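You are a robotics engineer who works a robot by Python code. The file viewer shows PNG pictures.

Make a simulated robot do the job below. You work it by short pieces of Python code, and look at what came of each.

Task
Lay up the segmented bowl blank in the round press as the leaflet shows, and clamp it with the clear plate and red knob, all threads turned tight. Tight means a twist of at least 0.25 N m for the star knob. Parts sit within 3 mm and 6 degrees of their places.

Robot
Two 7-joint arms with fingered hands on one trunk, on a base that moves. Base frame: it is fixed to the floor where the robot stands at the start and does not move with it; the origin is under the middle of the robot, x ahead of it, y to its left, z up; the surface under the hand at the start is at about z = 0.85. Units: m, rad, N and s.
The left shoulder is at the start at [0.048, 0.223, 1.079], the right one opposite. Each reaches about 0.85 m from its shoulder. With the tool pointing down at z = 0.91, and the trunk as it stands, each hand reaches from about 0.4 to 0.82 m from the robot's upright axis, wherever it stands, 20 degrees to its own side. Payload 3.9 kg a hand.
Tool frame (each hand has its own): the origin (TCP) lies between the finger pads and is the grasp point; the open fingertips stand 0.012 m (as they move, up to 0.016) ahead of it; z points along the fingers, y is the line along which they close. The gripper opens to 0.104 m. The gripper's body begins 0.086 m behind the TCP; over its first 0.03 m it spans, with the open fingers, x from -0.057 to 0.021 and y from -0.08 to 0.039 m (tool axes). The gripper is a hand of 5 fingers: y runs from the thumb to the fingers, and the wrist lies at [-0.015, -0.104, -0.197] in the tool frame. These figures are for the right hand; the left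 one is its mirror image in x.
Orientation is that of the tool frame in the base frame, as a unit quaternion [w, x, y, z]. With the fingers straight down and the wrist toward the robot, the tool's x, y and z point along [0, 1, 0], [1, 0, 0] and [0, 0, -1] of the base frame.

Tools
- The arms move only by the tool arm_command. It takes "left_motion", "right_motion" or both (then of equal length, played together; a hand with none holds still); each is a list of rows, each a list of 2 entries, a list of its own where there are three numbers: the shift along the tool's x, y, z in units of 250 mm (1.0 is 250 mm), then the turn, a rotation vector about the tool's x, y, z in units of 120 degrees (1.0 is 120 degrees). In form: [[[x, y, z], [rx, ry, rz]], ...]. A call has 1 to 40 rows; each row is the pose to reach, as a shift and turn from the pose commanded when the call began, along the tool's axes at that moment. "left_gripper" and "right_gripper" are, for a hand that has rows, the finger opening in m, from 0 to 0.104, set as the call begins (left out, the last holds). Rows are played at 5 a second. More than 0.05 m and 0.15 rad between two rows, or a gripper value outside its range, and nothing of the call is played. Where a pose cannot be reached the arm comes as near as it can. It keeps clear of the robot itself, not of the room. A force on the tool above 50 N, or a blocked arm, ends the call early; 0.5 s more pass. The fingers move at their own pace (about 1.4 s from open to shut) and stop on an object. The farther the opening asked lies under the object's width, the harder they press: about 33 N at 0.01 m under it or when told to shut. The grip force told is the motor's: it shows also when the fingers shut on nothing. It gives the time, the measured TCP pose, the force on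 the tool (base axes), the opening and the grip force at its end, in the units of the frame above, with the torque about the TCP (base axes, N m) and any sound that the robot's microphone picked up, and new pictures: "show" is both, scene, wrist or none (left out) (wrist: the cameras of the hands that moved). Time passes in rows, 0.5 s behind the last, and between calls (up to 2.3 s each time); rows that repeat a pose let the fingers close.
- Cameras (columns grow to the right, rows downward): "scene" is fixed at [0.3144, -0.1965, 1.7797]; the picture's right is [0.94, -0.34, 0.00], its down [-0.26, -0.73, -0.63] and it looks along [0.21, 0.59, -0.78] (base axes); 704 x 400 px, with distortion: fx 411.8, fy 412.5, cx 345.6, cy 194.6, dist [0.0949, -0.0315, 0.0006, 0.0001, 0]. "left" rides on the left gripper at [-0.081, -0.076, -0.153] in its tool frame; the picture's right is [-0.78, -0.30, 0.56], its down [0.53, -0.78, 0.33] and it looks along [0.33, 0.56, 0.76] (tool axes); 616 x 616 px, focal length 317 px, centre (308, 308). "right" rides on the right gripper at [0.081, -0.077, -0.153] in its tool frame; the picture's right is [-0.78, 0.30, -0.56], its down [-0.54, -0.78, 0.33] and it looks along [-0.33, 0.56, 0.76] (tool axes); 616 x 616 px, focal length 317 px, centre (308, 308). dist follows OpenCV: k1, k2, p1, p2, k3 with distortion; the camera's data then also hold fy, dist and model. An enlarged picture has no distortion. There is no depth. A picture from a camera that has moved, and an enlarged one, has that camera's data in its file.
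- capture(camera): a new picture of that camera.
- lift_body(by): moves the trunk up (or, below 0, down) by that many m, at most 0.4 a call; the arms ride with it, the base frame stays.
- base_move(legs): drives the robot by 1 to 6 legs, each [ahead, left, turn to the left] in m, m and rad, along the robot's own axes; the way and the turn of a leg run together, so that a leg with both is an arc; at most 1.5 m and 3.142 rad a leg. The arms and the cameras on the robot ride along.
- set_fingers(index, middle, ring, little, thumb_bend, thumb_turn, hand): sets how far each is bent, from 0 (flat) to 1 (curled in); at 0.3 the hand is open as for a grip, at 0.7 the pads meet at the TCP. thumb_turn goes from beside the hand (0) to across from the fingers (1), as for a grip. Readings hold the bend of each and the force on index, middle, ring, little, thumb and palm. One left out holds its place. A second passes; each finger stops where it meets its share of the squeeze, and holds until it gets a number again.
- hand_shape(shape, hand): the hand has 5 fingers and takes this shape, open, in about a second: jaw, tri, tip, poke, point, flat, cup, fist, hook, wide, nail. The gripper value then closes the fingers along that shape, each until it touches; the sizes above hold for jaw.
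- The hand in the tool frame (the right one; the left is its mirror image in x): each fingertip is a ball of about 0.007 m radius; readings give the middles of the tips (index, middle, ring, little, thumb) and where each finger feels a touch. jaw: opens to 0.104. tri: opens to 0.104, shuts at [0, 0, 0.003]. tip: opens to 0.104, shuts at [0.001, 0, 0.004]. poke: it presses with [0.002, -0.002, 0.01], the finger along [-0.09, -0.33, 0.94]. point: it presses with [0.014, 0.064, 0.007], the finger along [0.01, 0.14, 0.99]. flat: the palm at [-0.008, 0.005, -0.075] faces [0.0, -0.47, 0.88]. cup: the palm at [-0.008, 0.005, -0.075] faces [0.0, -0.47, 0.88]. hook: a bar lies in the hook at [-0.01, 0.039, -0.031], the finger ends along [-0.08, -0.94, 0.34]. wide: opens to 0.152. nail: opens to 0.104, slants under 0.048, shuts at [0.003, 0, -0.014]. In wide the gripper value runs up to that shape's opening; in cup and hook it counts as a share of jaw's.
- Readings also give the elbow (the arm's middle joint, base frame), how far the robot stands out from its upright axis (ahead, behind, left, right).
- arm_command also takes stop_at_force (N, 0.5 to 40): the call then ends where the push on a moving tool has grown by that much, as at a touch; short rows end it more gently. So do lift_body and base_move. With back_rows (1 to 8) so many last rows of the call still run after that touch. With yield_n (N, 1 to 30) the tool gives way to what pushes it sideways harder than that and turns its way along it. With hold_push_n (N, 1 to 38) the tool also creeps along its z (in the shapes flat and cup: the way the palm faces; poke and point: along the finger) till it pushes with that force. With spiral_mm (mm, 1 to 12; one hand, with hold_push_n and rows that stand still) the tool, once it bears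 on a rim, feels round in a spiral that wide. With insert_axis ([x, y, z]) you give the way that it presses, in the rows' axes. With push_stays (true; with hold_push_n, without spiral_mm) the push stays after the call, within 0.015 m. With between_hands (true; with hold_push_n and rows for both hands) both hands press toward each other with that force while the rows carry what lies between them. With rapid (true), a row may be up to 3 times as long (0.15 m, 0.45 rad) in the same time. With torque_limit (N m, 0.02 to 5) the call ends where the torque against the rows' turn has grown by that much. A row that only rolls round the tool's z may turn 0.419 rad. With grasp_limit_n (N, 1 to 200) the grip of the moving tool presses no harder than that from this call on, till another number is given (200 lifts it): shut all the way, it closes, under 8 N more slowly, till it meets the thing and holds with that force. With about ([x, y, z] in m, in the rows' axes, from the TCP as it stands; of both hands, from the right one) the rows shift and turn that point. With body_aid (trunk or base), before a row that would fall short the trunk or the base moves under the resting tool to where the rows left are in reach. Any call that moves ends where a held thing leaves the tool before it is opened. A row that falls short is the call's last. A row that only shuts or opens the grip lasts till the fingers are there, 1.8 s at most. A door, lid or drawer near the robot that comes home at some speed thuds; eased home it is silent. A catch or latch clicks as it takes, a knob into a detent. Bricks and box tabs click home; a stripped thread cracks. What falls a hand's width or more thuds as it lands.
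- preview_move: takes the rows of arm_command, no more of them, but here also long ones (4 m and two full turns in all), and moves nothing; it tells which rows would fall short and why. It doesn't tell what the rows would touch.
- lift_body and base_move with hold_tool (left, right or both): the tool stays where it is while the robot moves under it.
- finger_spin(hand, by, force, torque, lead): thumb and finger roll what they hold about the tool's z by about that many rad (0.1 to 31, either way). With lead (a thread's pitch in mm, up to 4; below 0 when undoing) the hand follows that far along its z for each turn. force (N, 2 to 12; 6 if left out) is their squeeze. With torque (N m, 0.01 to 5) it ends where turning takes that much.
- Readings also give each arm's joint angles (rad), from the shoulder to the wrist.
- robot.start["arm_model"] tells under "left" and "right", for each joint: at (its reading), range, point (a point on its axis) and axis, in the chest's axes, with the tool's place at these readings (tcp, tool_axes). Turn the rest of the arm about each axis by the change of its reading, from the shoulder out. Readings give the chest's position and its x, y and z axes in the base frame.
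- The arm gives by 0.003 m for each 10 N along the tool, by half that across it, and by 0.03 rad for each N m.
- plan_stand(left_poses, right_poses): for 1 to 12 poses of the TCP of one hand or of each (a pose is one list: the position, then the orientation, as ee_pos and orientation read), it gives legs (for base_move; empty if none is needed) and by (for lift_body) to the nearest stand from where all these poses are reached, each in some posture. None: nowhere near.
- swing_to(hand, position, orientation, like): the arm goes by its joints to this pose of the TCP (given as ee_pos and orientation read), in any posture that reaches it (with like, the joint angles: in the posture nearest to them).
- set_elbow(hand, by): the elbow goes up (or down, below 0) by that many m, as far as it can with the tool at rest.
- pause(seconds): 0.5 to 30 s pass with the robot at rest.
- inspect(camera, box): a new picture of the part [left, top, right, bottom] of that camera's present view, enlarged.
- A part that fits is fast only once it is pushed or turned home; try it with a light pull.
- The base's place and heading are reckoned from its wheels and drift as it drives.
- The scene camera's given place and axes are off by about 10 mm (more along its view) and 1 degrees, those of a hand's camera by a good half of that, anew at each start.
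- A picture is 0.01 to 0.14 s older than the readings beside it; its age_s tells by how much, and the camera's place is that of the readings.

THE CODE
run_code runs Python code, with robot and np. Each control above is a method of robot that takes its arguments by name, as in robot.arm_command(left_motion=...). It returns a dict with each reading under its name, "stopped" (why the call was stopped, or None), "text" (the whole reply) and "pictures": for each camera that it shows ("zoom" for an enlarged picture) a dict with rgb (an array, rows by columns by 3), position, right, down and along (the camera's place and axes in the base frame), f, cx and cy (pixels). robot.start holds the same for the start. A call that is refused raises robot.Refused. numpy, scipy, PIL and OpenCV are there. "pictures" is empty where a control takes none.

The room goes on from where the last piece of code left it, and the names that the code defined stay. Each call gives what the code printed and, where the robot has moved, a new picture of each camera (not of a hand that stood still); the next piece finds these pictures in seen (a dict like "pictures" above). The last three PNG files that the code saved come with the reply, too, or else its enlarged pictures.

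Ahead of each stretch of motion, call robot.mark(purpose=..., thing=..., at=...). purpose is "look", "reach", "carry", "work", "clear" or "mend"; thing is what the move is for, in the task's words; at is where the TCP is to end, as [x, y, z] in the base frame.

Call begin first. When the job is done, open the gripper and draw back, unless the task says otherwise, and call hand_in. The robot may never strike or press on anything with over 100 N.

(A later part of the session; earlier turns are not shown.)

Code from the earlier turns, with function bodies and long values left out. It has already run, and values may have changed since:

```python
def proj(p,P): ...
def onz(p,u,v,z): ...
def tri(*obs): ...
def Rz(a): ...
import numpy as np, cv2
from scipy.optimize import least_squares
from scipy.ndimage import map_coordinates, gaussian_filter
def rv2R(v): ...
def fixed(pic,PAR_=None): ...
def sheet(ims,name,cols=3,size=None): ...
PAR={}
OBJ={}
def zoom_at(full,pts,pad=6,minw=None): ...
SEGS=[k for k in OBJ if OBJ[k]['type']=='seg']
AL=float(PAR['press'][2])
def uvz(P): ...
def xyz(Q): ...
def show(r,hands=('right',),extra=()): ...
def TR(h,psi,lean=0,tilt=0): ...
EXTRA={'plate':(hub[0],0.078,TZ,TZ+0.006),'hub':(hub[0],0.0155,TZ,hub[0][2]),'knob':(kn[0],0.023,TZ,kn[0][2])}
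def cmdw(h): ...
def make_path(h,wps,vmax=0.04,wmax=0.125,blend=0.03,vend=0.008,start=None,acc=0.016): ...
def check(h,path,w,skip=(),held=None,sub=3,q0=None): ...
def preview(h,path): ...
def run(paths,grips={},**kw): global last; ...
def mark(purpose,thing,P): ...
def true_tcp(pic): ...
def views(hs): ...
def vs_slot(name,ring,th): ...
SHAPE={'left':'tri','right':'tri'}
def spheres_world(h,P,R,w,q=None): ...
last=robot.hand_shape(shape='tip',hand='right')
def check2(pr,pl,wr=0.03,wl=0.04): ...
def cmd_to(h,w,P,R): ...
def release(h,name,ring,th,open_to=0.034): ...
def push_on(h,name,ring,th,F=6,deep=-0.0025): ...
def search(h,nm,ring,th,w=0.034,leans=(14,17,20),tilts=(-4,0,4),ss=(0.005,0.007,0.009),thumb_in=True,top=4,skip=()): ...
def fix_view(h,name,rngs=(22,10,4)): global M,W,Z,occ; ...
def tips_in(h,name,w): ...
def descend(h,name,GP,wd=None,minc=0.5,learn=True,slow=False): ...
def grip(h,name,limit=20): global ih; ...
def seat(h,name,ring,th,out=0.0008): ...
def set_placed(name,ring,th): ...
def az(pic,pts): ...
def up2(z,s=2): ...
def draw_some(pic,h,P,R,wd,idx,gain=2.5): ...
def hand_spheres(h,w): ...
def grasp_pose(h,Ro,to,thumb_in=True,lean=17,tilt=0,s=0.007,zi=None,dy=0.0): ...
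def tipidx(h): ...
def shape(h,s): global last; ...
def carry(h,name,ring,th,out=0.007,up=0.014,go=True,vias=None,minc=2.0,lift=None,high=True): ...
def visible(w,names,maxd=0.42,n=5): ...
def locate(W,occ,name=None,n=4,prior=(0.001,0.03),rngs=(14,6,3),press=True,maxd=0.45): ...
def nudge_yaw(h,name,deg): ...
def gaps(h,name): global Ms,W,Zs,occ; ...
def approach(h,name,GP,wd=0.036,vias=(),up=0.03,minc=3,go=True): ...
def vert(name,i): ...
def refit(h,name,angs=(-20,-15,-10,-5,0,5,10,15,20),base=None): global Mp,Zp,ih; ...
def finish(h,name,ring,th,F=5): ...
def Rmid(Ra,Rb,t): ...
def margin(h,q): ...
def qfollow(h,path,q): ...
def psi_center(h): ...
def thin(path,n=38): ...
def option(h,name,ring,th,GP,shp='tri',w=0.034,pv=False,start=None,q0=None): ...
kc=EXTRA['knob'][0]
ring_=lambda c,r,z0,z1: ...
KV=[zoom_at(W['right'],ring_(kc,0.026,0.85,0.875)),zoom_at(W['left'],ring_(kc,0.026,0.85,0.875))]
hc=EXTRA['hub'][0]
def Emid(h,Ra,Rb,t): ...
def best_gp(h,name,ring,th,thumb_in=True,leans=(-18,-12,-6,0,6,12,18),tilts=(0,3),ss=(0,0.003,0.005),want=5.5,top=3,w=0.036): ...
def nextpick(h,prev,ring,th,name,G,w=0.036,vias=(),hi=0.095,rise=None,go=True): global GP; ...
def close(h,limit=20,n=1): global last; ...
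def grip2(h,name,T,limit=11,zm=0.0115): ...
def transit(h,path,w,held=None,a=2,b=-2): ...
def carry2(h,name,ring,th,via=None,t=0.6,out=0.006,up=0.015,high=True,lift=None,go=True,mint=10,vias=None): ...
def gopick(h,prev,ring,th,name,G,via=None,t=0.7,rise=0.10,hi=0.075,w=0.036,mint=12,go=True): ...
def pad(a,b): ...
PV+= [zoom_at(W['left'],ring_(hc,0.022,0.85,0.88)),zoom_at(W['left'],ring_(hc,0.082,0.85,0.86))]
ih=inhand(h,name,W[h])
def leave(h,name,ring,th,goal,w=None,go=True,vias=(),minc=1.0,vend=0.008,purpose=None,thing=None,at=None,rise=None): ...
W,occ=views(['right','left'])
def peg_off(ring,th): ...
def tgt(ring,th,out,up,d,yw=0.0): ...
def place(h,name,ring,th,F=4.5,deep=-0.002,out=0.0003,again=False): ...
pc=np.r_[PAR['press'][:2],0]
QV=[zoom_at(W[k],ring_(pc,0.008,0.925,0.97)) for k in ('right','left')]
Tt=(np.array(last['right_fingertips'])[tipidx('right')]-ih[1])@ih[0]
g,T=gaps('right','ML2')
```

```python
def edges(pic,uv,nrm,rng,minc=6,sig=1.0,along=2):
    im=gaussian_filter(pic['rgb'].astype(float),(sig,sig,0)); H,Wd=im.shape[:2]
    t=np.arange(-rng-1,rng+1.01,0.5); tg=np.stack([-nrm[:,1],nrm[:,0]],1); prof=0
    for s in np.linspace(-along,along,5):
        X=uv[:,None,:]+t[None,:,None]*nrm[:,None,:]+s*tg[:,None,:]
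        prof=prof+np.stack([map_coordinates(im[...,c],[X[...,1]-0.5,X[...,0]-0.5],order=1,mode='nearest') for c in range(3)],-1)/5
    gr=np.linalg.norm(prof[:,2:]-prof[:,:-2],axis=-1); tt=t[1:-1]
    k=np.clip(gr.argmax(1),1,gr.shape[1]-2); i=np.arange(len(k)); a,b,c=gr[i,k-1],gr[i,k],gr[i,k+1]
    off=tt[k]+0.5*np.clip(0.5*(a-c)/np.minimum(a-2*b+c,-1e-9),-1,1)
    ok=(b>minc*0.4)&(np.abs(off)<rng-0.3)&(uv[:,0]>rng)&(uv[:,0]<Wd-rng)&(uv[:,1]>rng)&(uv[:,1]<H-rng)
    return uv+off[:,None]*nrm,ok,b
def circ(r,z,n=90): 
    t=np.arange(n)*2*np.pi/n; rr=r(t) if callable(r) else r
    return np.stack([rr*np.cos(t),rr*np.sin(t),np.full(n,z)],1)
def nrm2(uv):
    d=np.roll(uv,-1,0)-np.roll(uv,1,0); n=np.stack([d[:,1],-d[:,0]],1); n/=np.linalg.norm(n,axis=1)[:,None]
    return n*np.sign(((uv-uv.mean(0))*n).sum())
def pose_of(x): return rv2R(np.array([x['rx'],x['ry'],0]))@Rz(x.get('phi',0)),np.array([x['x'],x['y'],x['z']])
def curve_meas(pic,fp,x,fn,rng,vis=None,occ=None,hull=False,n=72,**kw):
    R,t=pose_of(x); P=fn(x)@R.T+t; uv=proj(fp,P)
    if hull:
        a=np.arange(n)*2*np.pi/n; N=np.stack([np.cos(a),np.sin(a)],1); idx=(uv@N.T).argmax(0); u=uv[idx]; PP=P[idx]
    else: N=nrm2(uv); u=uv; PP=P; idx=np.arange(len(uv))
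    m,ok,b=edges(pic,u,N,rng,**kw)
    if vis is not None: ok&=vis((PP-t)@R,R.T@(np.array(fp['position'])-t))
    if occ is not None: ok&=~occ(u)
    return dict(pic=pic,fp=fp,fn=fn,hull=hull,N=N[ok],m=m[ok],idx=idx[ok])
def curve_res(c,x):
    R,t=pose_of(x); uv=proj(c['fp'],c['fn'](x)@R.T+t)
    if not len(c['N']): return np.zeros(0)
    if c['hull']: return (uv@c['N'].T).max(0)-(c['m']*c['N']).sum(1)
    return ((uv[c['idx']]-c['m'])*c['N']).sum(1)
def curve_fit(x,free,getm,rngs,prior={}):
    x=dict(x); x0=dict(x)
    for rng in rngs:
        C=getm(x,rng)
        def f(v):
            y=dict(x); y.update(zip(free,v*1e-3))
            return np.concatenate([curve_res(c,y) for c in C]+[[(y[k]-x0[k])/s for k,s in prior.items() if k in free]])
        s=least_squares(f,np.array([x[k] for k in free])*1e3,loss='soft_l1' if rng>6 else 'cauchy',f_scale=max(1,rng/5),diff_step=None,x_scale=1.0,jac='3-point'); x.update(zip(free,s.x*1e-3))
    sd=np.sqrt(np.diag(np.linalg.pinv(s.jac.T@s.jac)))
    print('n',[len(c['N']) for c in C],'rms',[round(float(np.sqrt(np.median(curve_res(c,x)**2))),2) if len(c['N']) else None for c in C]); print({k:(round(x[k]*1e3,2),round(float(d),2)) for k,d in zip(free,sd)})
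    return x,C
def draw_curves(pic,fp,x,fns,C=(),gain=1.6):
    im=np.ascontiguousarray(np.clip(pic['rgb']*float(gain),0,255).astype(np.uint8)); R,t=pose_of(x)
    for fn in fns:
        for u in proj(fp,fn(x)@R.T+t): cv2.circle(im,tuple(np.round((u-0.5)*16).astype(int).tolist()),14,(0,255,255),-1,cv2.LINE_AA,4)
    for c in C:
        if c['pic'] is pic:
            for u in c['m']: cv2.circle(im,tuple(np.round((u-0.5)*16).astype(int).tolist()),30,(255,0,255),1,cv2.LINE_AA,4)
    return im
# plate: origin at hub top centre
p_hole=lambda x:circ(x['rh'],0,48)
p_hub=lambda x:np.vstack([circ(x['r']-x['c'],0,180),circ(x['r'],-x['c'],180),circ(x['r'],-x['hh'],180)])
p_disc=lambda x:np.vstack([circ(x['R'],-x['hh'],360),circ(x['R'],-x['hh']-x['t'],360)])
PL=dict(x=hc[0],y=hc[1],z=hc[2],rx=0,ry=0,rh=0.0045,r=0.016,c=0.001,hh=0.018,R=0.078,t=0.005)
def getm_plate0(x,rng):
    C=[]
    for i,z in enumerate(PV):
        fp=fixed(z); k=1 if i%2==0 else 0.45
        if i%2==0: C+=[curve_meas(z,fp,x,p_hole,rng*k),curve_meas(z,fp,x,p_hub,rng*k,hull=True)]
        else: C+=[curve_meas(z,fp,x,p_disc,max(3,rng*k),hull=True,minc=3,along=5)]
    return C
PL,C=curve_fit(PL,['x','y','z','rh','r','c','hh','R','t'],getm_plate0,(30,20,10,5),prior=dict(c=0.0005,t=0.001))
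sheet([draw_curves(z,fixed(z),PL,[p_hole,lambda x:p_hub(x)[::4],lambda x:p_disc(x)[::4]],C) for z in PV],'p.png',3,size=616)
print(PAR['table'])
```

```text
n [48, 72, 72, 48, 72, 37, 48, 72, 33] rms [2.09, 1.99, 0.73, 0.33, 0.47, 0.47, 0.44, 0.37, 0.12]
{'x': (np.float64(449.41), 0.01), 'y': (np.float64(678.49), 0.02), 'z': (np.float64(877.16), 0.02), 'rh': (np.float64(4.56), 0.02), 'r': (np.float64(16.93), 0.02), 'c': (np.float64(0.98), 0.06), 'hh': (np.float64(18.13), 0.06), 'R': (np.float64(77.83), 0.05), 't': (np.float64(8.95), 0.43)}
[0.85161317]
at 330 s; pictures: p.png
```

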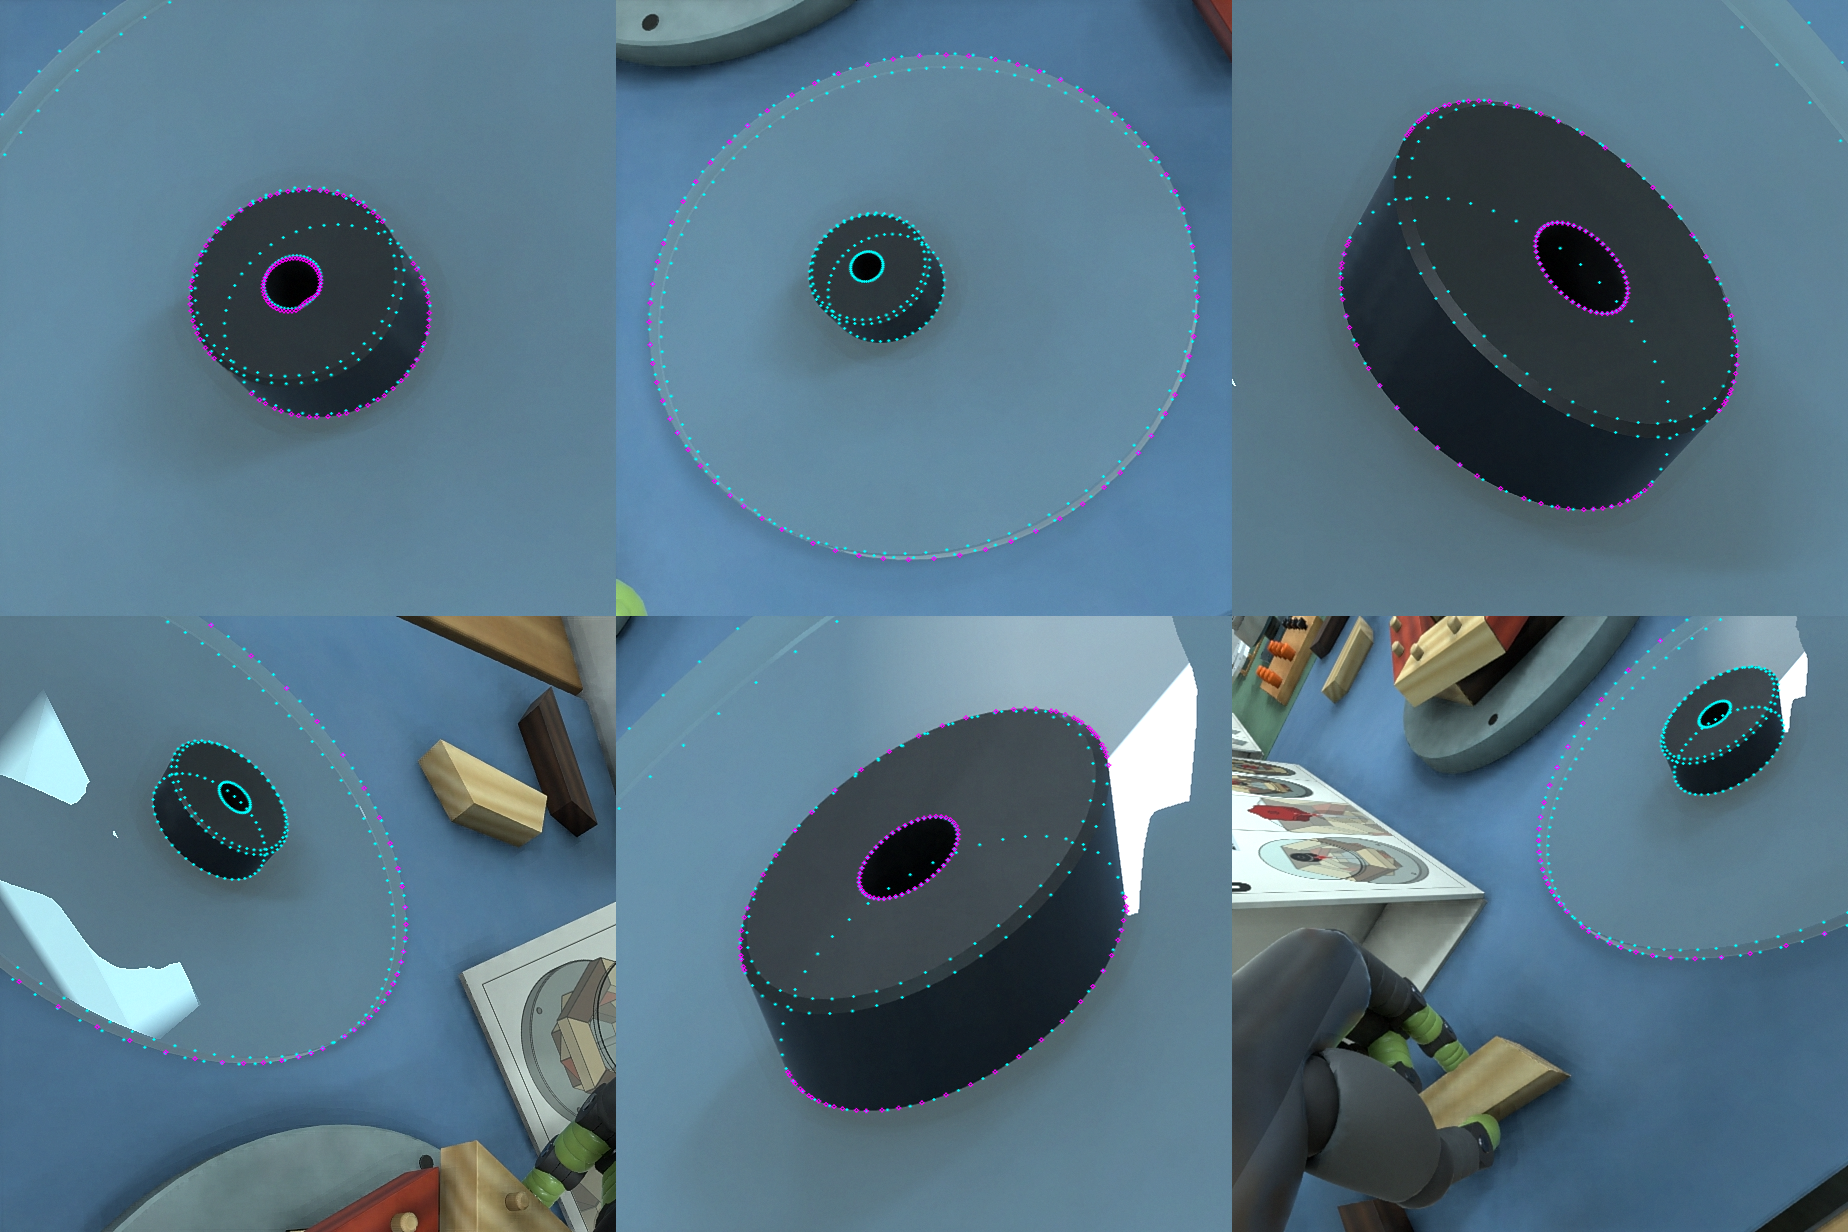

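```python
PL['t']=0.008
def star(x,s=1.0,d=0.0): return lambda t:s*(x['r0']+x['a']*np.cos(6*t)+x['b']*np.cos(12*t))-d
k_hole=lambda x:circ(star(x,x['hs']),0,48)
k_top=lambda x:circ(star(x,1,x['c']),0,120)
k_out=lambda x:circ(star(x),-x['c'],120)
k_bot=lambda x:circ(star(x),-x['h'],120)
k_all=lambda x:np.vstack([circ(star(x,1,x['c']),0,360),circ(star(x),-x['c'],360),circ(star(x),-x['h'],360)])
k_boss=lambda x:circ(x['rb'],-x['H'],60)
KN=dict(x=kc[0],y=kc[1],z=kc[2],rx=0,ry=0,phi=0.0,r0=0.0195,a=0.0015,b=0.0,c=0.0012,h=0.014,hs=0.22,rb=0.011,H=0.02)
# hole centre and a lobe from the clearest pictures
Pk,res=tri((fixed(KV[0]),334,266),(fixed(KV[2]),1585-1232,271),(fixed(KV[3]),371,911-616),(fixed(KV[4]),964-616,903-616),(fixed(KV[1]),909-616,280)); print(Pk,res)
L=onz(fixed(KV[4]),1172-616,915-616,Pk[2]-0.001)-Pk; print(L,np.linalg.norm(L))
KN.update(x=Pk[0],y=Pk[1],z=Pk[2],phi=np.arctan2(L[1],L[0])%(np.pi/3),r0=np.linalg.norm(L[:2])-0.0015)
def getm_knob0(x,rng):
    C=[]
    for i,z in enumerate(KV):
        fp=fixed(z); k=[0.6,0.4,1,1,1][i]
        C+=[curve_meas(z,fp,x,k_hole,max(3,rng*k*0.6)),curve_meas(z,fp,x,k_all,max(3,rng*k),hull=True,n=120)]
        if rng<8 and i>=2: C+=[curve_meas(z,fp,x,k_top,3,minc=3)]
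    return C
KN,C=curve_fit(KN,['x','y','z','phi','r0','a','b','c','h','hs'],getm_knob0,(20,12,7,5),prior=dict(c=0.0003,b=0.0002))
KN['H']=KN['z']-PAR['table'][0]
sheet([draw_curves(z,fixed(z),KN,[k_hole,k_top,k_bot,k_boss],C) for z in KV],'k.png',3,size=616)
```

```text
[0.50664804 0.14860341 0.87208493] [0.0009, 0.0014, 0.0007, 0.0004, 0.0002]
[ 0.01551507  0.01514156 -0.001     ] 0.02170217559183639
n [27, 74, 48, 108, 1, 66, 14, 43, 120, 94, 48, 120, 97] rms [3.01, 1.43, 0.59, 0.81, 2.75, 1.93, 0.6, 1.57, 1.77, 1.64, 0.24, 0.28, 0.24]
{'x': (np.float64(507.07), 0.01), 'y': (np.float64(148.48), 0.01), 'z': (np.float64(872.04), 0.03), 'phi': (np.float64(774.35), 1.33), 'r0': (np.float64(20.06), 0.02), 'a': (np.float64(1.63), 0.01), 'b': (np.float64(0.01), 0.01), 'c': (np.float64(1.6), 0.02), 'h': (np.float64(12.33), 0.09), 'hs': (np.float64(217.12), 0.83)}
at 330 s; pictures: k.png
```

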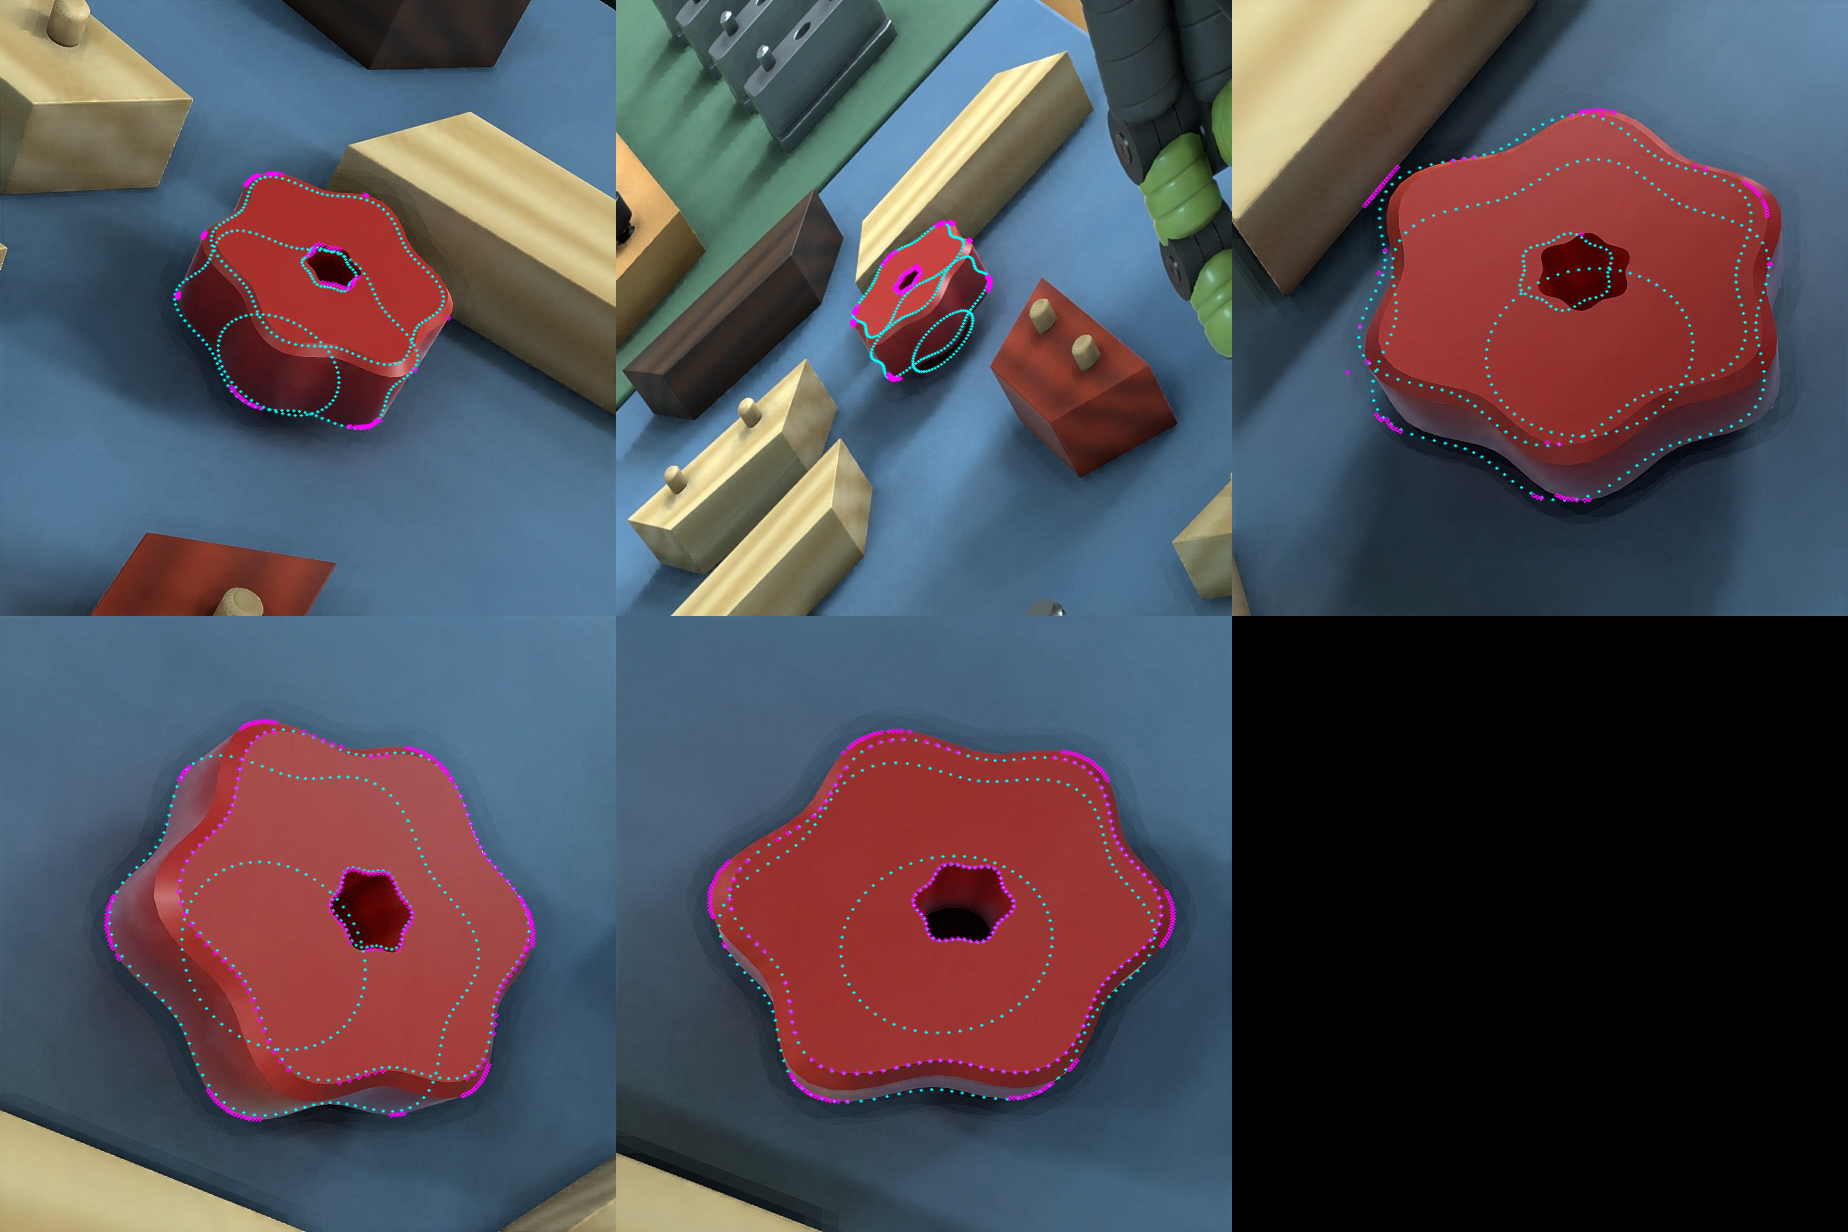

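```python
s_=616/700
Pq,res=tri((fixed(QV[0]),535*s_,398*s_),(fixed(QV[1]),(1013-700)*s_,278*s_)); print(Pq,res,Pq[:2]-PAR['press'][:2],Pq[2]-PAR['press'][3])
q_top=lambda x:circ(x['r'],0,40)
QP=dict(x=Pq[0],y=Pq[1],z=Pq[2],rx=0,ry=0,r=0.003)
QV2=[zoom_at(W[k],ring_(pc,0.008,0.95,0.97)) for k in ('right','left')]
QP,C=curve_fit(QP,['x','y','z','r'],lambda x,rng:[curve_meas(z,fixed(z),x,q_top,rng) for z in QV+QV2],(8,5,3))
print((np.array([QP['x'],QP['y']])-PAR['press'][:2])*1000,QP['z']-PAR['press'][3])
fp=fixed(QV[0]); c0=np.array([QP['x'],QP['y'],0]); d=np.array(fp['position'])-c0; d[2]=0; d/=np.linalg.norm(d)
zs=np.arange(QP['z']-0.028,QP['z']-0.003,0.00005); uv=proj(fp,np.array([c0+0.0037*d+[0,0,z] for z in zs]))
I=map_coordinates(QV[0]['rgb'].mean(2),[uv[:,1],uv[:,0]],order=1); I-=gaussian_filter(I,40)
ps=np.arange(0.0007,0.003,0.00001); A=[abs((I*np.exp(2j*np.pi*zs/p)).sum()) for p in ps]; print('pitch',ps[int(np.argmax(A))])
sheet([draw_curves(z,fixed(z),QP,[q_top],C) for z in QV+QV2],'q.png',2,size=616)
```

```text
[0.45909424 0.47982405 0.96290646] [0.0003, 0.0003] [-0.0004459  -0.00033964] 0.0935332978804777
n [38, 39, 40, 36] rms [0.35, 0.46, 0.18, 1.69]
{'x': (np.float64(459.51), 0.01), 'y': (np.float64(480.06), 0.02), 'z': (np.float64(963.0), 0.02), 'r': (np.float64(2.98), 0.01)}
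[-0.03081636 -0.09915507] 0.09362648344036062
pitch 0.0012500000000000015
at 330 s; pictures: q.png
```

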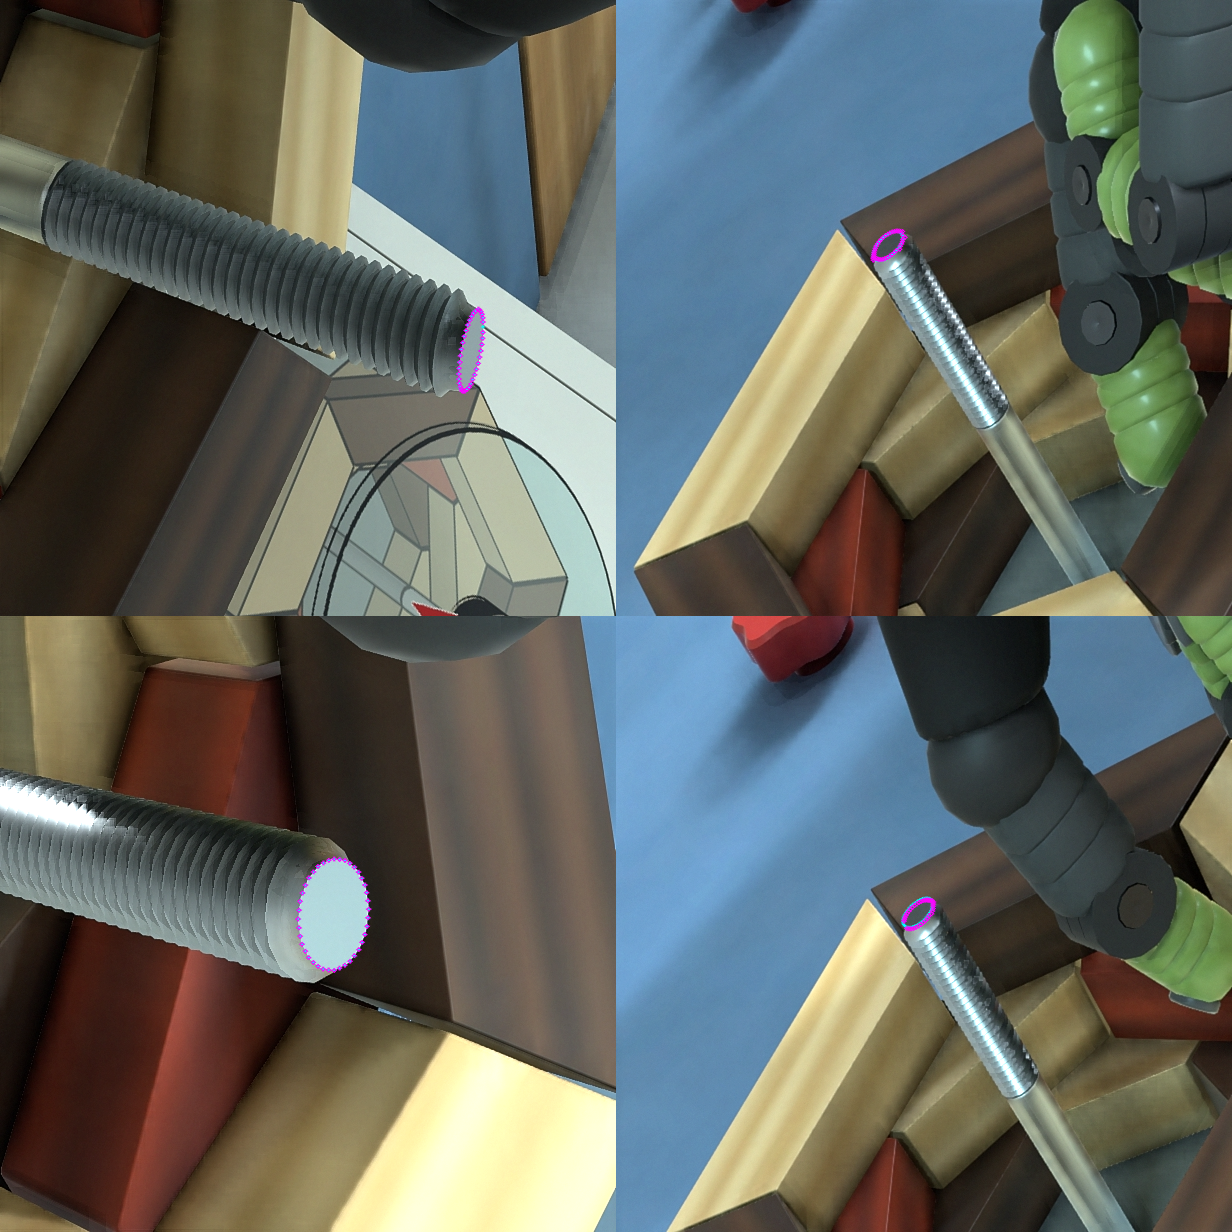

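```python
hc=np.array([PL['x'],PL['y'],PL['z']]); kc=np.array([KN['x'],KN['y'],KN['z']]); zt=PAR['table'][0]
EXTRA['plate']=(hc,0.078,zt,zt+0.008); EXTRA['hub']=(hc,0.017,zt,hc[2]); EXTRA['knob']=(kc,0.022,zt,kc[2])
POST=np.array([QP['x'],QP['y'],QP['z']]); Z3=PAR['press'][3]+3*PAR['h'][0]; print(Z3,uvz(hc),uvz(kc))
psiK=np.degrees(KN['phi']-AL)+30; print('valley',psiK)
RK=TR('right',psiK); PK=kc+[0,0,-0.007+0.0035]+RK@[0,0.0007,0]
RP=TR('left',-50); PP=hc+[0,0,-0.018+0.011+0.0038]-RP@[0.002,0,0]
pr=leave('right','ML2',3,180,goal=[(PK+[0,0,0.11],RK)],w=0.052,go=False,rise=0.06)
print(transit('right',pr,0.052),[tuple(uvz(P).round(3).tolist()) for P,R in pr[::3]])
SHAPE['left']='tri'
pl=make_path('left',[(PP+[0,0,0.07],RP,0.03),(PP+[0,0,0.032],RP)],vend=0.005,acc=0.014)
Pins=np.r_[POST[:2],POST[2]+0.026+0.008]+(PP-hc); Pend=np.r_[POST[:2],Z3+0.026]+(PP-hc)
print(check('left',pl+[(PP,RP)],0.05),preview('left',pl+[(PP,RP),(PP+[0,0,0.13],RP),(Pins,RP),(Pend,RP)]))
SHAPE['left']='tip'
Pk2=np.r_[POST[:2],POST[2]+0.02]+(PK-kc)
print(preview('right',thin(pr,25)+[(PK,RK),(PK+[0,0,0.12],RK),(Pk2,RK),(Pk2-[0,0,0.015],RK)]))
a_,b_=pad(pr,pl); print(check2(a_,b_)[:6])
```

```text
0.9223101280159653 [0.61442066 0.53366899 0.87715952] [0.52830871 0.00752893 0.87204399]
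valley 58.863107716023386
22 ([(9.1, 'post', 0), (12.8, 'ML2', 0), (13.5, 'Mc', 0), (14.2, 'R3', 0), (26.3, 'WL1', 0)], 'ikfail 0', array([ 1.87,  1.5 , -1.4 ,  2.31,  1.93, -1.18, -0.19])) every row is in reach ('arms', np.float64(0.182), 'chest', np.float64(0.126))
[(43.6, 'post', 2), (47.8, 'WL1', 4), (47.9, 'WL1', 3)] [(0.507, 0.338, 0.931), (0.489, 0.309, 0.979), (0.496, 0.254, 0.979), (0.504, 0.198, 0.979), (0.511, 0.143, 0.979), (0.518, 0.087, 0.979), (0.525, 0.033, 0.979), (0.529, 0.008, 0.979)]
([(3.7, 'plate', 10), (7.9, 'hub', 10), (11.7, 'table', 10), (46.1, 'WL2', 10), (50.3, 'Ma', 10)], 'ikfail 0', array([ 2.02,  1.37, -1.98,  2.07,  1.74, -0.83, -0.27])) left hand would fall short: row 13, 14 (row 13: the arm would meet the other arm; short by 0.069 m and 0.0 rad; another posture of the arm reaches the last pose; with body_aid the robot looks for a place from which the rows are in reach)
every row is in reach
('arms', np.float64(0.179), 'chest', np.float64(0.126), 'ikfail', 0)
at 330 s; pictures: scene
```

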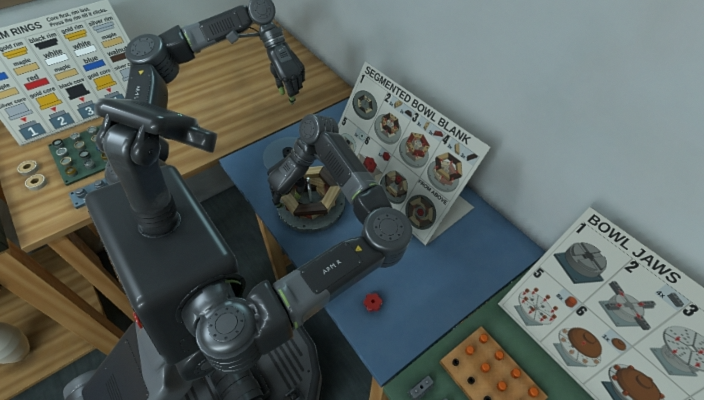

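```python
OBS_R=(xyz([0.522,0.06,0.985]),TR('right',95))
pr=leave('right','ML2',3,180,goal=[OBS_R],w=0.036,go=False,rise=0.065); tr=transit('right',pr,0.036); print(tr); assert tr[0][0]>12 and g.min()>0.002
mark('reach','clear plate',PP); shape('left','tri')
pl=make_path('left',[(PP+[0,0,0.07],RP,0.03),(PP+[0,0,0.032],RP)],vend=0.005,acc=0.014)
ck=check('left',pl,0.104); print(ck); assert ck[0][0][0]>8
a_,b_=pad(pr,pl); r=run({'right':a_,'left':b_},{'right':0.036,'left':0.048}); show(r,('right','left'),extra=('joint angles','fingertips'))
```

```text
17 ([(4.8, 'ML2', 0), (9.1, 'Mc', 0), (9.5, 'post', 0), (9.7, 'R3', 0), (22.3, 'WL1', 0)], 'ikfail 0', array([ 1.81,  1.24, -1.36,  2.16,  2.19, -1.31, -0.7 ])) every row is in reach ('arms', np.float64(0.182), 'chest', np.float64(0.132))
[(50.0, 'post', 2), (52.9, 'WL1', 3), (53.2, 'WL1', 4)]
([(35.7, 'plate', 9), (42.2, 'hub', 9), (43.7, 'table', 9), (57.9, 'WL2', 9), (59.9, 'Me', 9)], 'ikfail 0', array([ 2.08,  1.37, -1.94,  2.07,  1.79, -0.91, -0.25]))
t 335.8 stopped: None
right pos [0.4851, 0.1971, 0.985] F [0.1, 0.1, -0.1] M [-0.01, 0.02, -0.03] w 0.0342 gf 0.1 ff [0.0, 0.0, 0.0, 0.0, 0.0, 0.0]
   joint angles [1.789, 1.241, -1.344, 2.169, 2.187, -1.306, -0.686]
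   fingertips [[0.0002, 0.0238, 0.0042], [-0.0082, -0.0028, -0.0472], [-0.0251, -0.0066, -0.0553], [-0.0375, -0.0084, -0.0621], [-0.0003, -0.0257, 0.0034]]
left pos [0.4511, 0.678, 0.9069] F [0.4, -0.3, -0.3] M [0.0, 0.01, 0.0] w 0.047 gf 0.0 ff [0.0, 0.0, 0.0, 0.0, 0.0, 0.1]
   joint angles [2.021, 1.368, -1.881, 2.061, 1.78, -0.93, -0.251]
   fingertips [[-0.0076, 0.0309, 0.0049], [0.0097, 0.0312, 0.0045], [0.0247, -0.0072, -0.0569], [0.0358, -0.0093, -0.0618], [0.0004, -0.0316, 0.0035]]
  >> left joints allow a turn about the tool's z of: [2.967, -2.793]
  >> right joints allow a turn about the tool's z of: [0.873, -2.793]
at 336 s; pictures: scene, right, left
```

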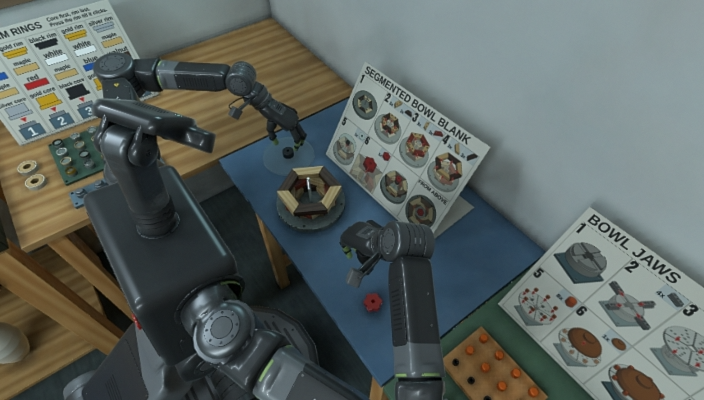

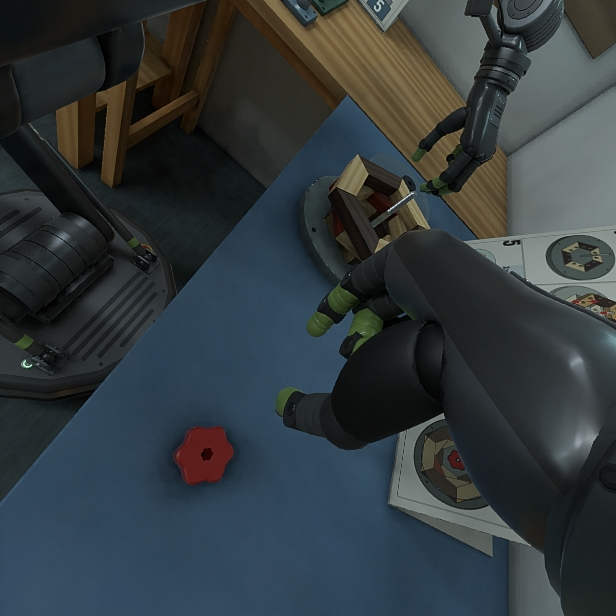

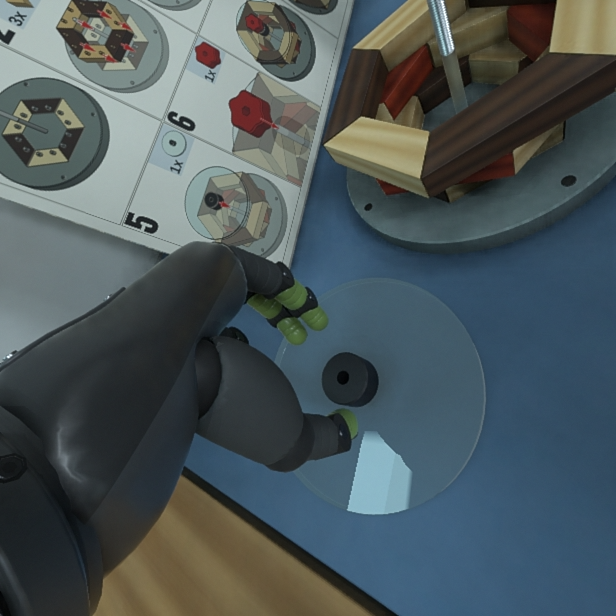

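```python
def hand_occ(W,margin=0.0015):
    S=[]
    for h in ('left','right'):
        P,R=true_tcp(W[h]) if h in W else cmdw(h)
        S.append(spheres_world(h,P,R,last[h+'_grip_width'],np.array(last[h+'_joint angles'])))
    S=np.vstack(S)
    def f(P,c):
        s=S[np.linalg.norm(S[:,:3]-c,axis=1)>S[:,3]+0.03]
        d=P-c; L=np.linalg.norm(d,axis=1); d=d/L[:,None]; t=d@(s[:,:3]-c).T
        d2=((s[:,:3]-c)**2).sum(1)[None]-t**2
        return ((d2<(s[:,3]+margin)[None]**2)&(t>0)&(t<L[:,None]+0.004)).any(1)
    return f
def curve_meas(pic,fp,x,fn,rng,vis=None,occ=None,hull=False,n=72,**kw):
    R,t=pose_of(x); P=fn(x)@R.T+t; uv=proj(fp,P)
    if hull:
        a=np.arange(n)*2*np.pi/n; N=np.stack([np.cos(a),np.sin(a)],1); idx=(uv@N.T).argmax(0); u=uv[idx]; PP=P[idx]
    else: N=nrm2(uv); u=uv; PP=P; idx=np.arange(len(uv))
    m,ok,b=edges(pic,u,N,rng,**kw)
    if vis is not None: ok&=vis((PP-t)@R,R.T@(np.array(fp['position'])-t))
    if occ is not None: ok&=~occ(PP,np.array(fp['position']))
    return dict(pic=pic,fp=fp,fn=fn,hull=hull,N=N[ok],m=m[ok],idx=idx[ok])
def see_plate(x,hs,free,rngs=(20,10,5),prior={},press=True,save='p.png',disc=True):
    global W,occ
    W,occ=views(['left','right']); locate(W,occ,None); oc=hand_occ(W); R,t=pose_of(x); Z=[]
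    for h in hs:
        z=zoom_at(W[h],p_hub(x)[::10]*[1.25,1.25,1]@R.T+t); z2=zoom_at(W[h],p_disc(x)[::20]*[1.06,1.06,1]@R.T+t)
        if z is not None: Z.append((z,fixed(z),0))
        if z2 is not None and disc: Z.append((z2,fixed(z2),1))
    def gm(x,rng):
        C=[]
        for z,fp,k in Z:
            if k==0: C+=[curve_meas(z,fp,x,p_hole,rng,occ=oc,minc=4),curve_meas(z,fp,x,p_hub,rng,hull=True,occ=oc)]
            else: C+=[curve_meas(z,fp,x,p_disc,max(3,rng*0.5),hull=True,minc=3,along=5,occ=oc)]
        return C
    x,C=curve_fit(x,free,gm,rngs,prior)
    sheet([draw_curves(z,fp,x,[p_hole,lambda x:p_hub(x)[::6],lambda x:p_disc(x)[::6]],C) for z,fp,k in Z],save,2,size=616)
    return x
PL1=see_plate(PL,['left'],['x','y'])
for nm in SEGS:
    if OBJ[nm]['slot'][0]==3: print(nm, vs_slot(nm,*OBJ[nm]['slot']))
Pt,Rt=true_tcp(W['left']); print((Pt-cmdw('left')[0])*1000)
```

```text
lines {'left': 23, 'right': 20} maxres 5.0 shots [[1.3, 1.5, 1.3, 0.3, 0.0, -0.4], [-1.6, -1.1, 1.2, 0.9, -0.1, -1.0]]
n [48, 71, 55] rms [0.13, 0.37, 0.6]
{'x': (np.float64(448.77), 0.02), 'y': (np.float64(678.92), 0.02)}
ML1 along 0.43 out -0.25 up 0.00 mm; roll 0.00 pitch 0.00 yaw -0.47 deg
ML2 along 0.10 out 1.00 up 0.00 mm; roll 0.00 pitch 0.00 yaw -1.06 deg
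ML3 along 0.13 out 0.57 up 0.00 mm; roll 0.00 pitch 0.00 yaw 0.63 deg
WL1 along -0.26 out 0.90 up 0.00 mm; roll 0.00 pitch 0.00 yaw -0.43 deg
WL2 along -0.04 out -0.16 up 0.00 mm; roll 0.00 pitch 0.00 yaw 0.74 deg
WL3 along 0.97 out 0.94 up 0.00 mm; roll 0.00 pitch 0.00 yaw -0.82 deg
[ 0.25735987  1.71208863 -0.95162019]
at 336 s; pictures: p.png
```

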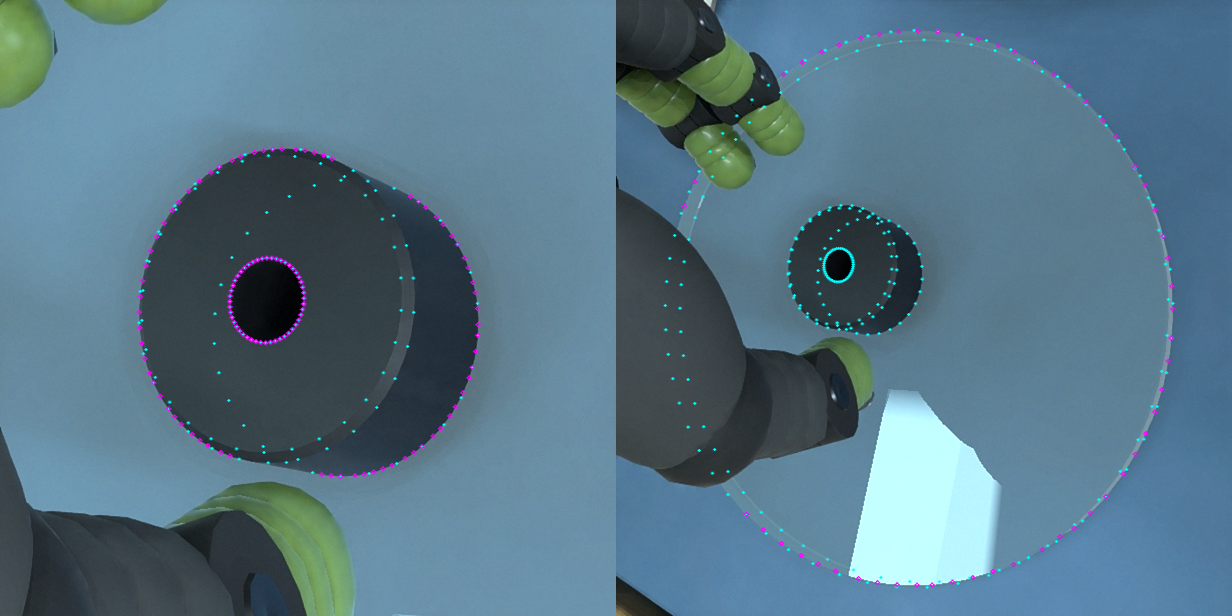

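```python
hc=np.array([PL1['x'],PL1['y'],PL1['z']]); PP=hc+[0,0,-0.018+0.0112+0.0042]-RP@[0.0008,0.0005,0]
Pc,Rc=cmd_to('left',W['left'],PP,RP); Pc=0.6*Pc+0.4*PP
path=make_path('left',[(Pc,RP)],vend=0.004,acc=0.006,vmax=0.012); print(len(path))
mark('reach','clear plate',PP); r=run({'left':path}); show(r,('left',))
PL2=see_plate(PL1,['left'],['x','y'],rngs=(14,7,4)); Pt,Rt=true_tcp(W['left'])
Tp=np.array(last['left_fingertips'])[[0,1,4]]@Rt.T+Pt-pose_of(PL2)[1]; print((Tp@RP*1000).round(1),np.linalg.norm(Tp[:,:2],axis=1))
```

```text
5
t 337.1 stopped: None
left pos [0.451, 0.6771, 0.8758] F [-0.2, 0.6, 0.8] M [0.0, -0.03, 0.03] w 0.047 gf 0.1 ff [0.0, 0.1, 0.0, 0.0, 0.1, 0.0]
  >> left joints allow a turn about the tool's z of: [2.967, -2.793]
lines {'left': 19, 'right': 21} maxres 1.8 shots [[1.5, 2.2, 0.7, -0.1, 0.3, -1.8], [-0.9, -1.1, 1.3, 0.3, -0.3, -0.3]]
n [48, 62, 56] rms [0.14, 0.3, 0.44]
{'x': (np.float64(448.93), 0.02), 'y': (np.float64(678.98), 0.01)}
[[ -8.3  30.2   7.9]
 [  9.   30.5   7.5]
 [ -0.3 -32.2   5.8]] [0.0313399  0.03184313 0.03224931]
at 337 s; pictures: scene, left, p.png
```

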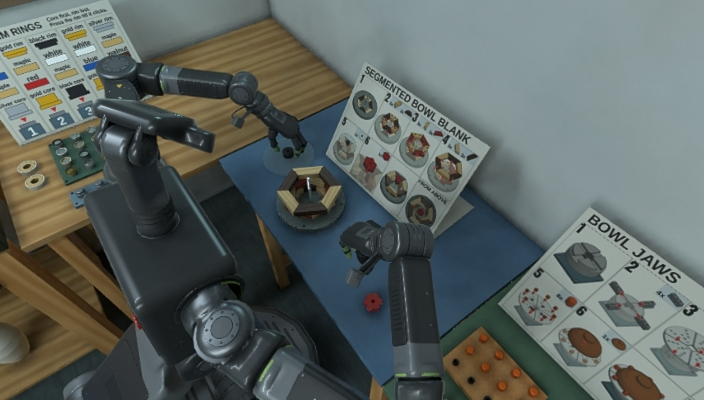

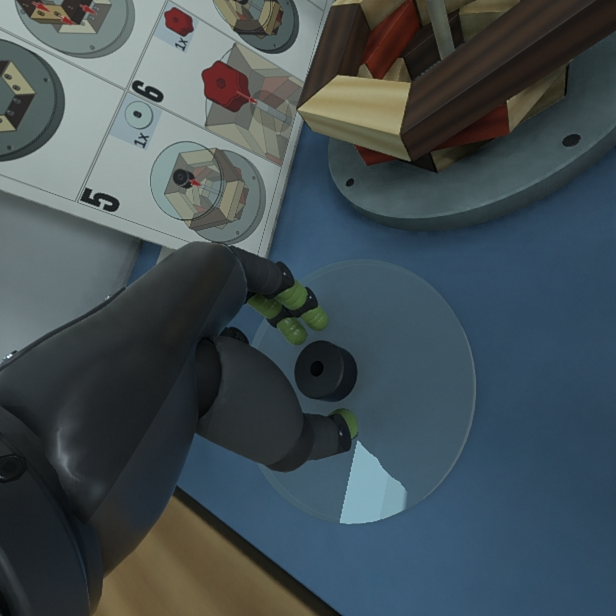

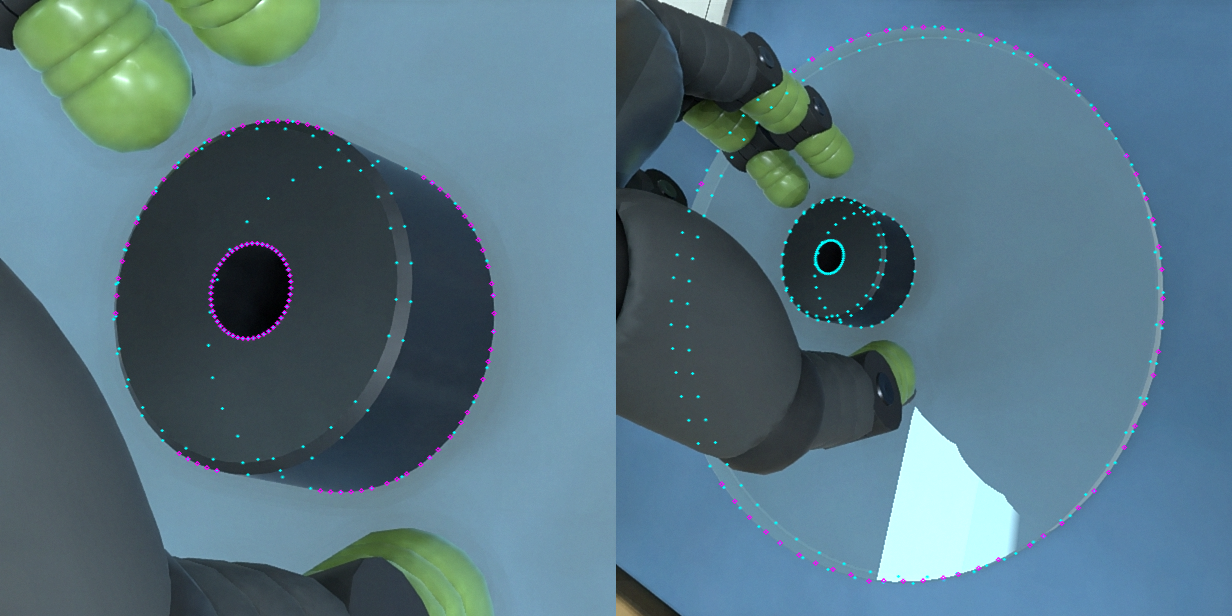

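```python
r=run({'left':[cmdw('left')]},{'left':0.0},grasp_limit_n=20); show(r,('left',),extra=('fingertips',))
PL3=see_plate(PL2,['left'],['x','y'],rngs=(14,7,4)); Pt,Rt=true_tcp(W['left'])
Tp=np.array(last['left_fingertips'])[[0,1,4]]@Rt.T+Pt-pose_of(PL3)[1]; print((Tp@RP*1000).round(1))
HIH=(Rt.T@pose_of(PL3)[0],Rt.T@(pose_of(PL3)[1]-Pt)); print(HIH)
```

```text
t 338.6 stopped: None
left pos [0.451, 0.677, 0.8757] F [-0.6, 0.2, 0.9] M [0.0, -0.03, -0.02] w 0.024 gf 20.3 ff [9.0, 8.6, 0.1, 0.0, 18.6, 0.1]
   fingertips [[-0.0098, 0.0181, 0.0045], [0.0087, 0.0198, 0.0045], [0.0254, -0.0072, -0.059], [0.0354, -0.0071, -0.0661], [-0.0017, -0.0214, 0.0026]]
  >> left joints allow a turn about the tool's z of: [2.967, -2.793]
lines {'left': 17, 'right': 21} maxres 1.7 shots [[1.4, 1.9, 0.4, -0.1, 0.3, -1.9], [-0.5, -0.5, 0.3, 0.2, -0.4, -0.3]]
n [48, 40, 56] rms [0.13, 0.41, 0.46]
{'x': (np.float64(448.7), 0.02), 'y': (np.float64(679.45), 0.02)}
[[-10.8  18.    7.5]
 [  7.7  19.7   7.5]
 [ -2.7 -21.5   5.1]]
(array([[ 5.66544755e-01,  8.24030773e-01,  5.70755857e-04],
       [ 8.23981117e-01, -5.66502725e-01, -1.13921694e-02],
       [-9.06416337e-03,  6.92446585e-03, -9.99934944e-01]]), array([ 9.84249441e-04,  5.43229661e-05, -2.76424572e-03]))
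at 339 s; pictures: scene, left, p.png
```

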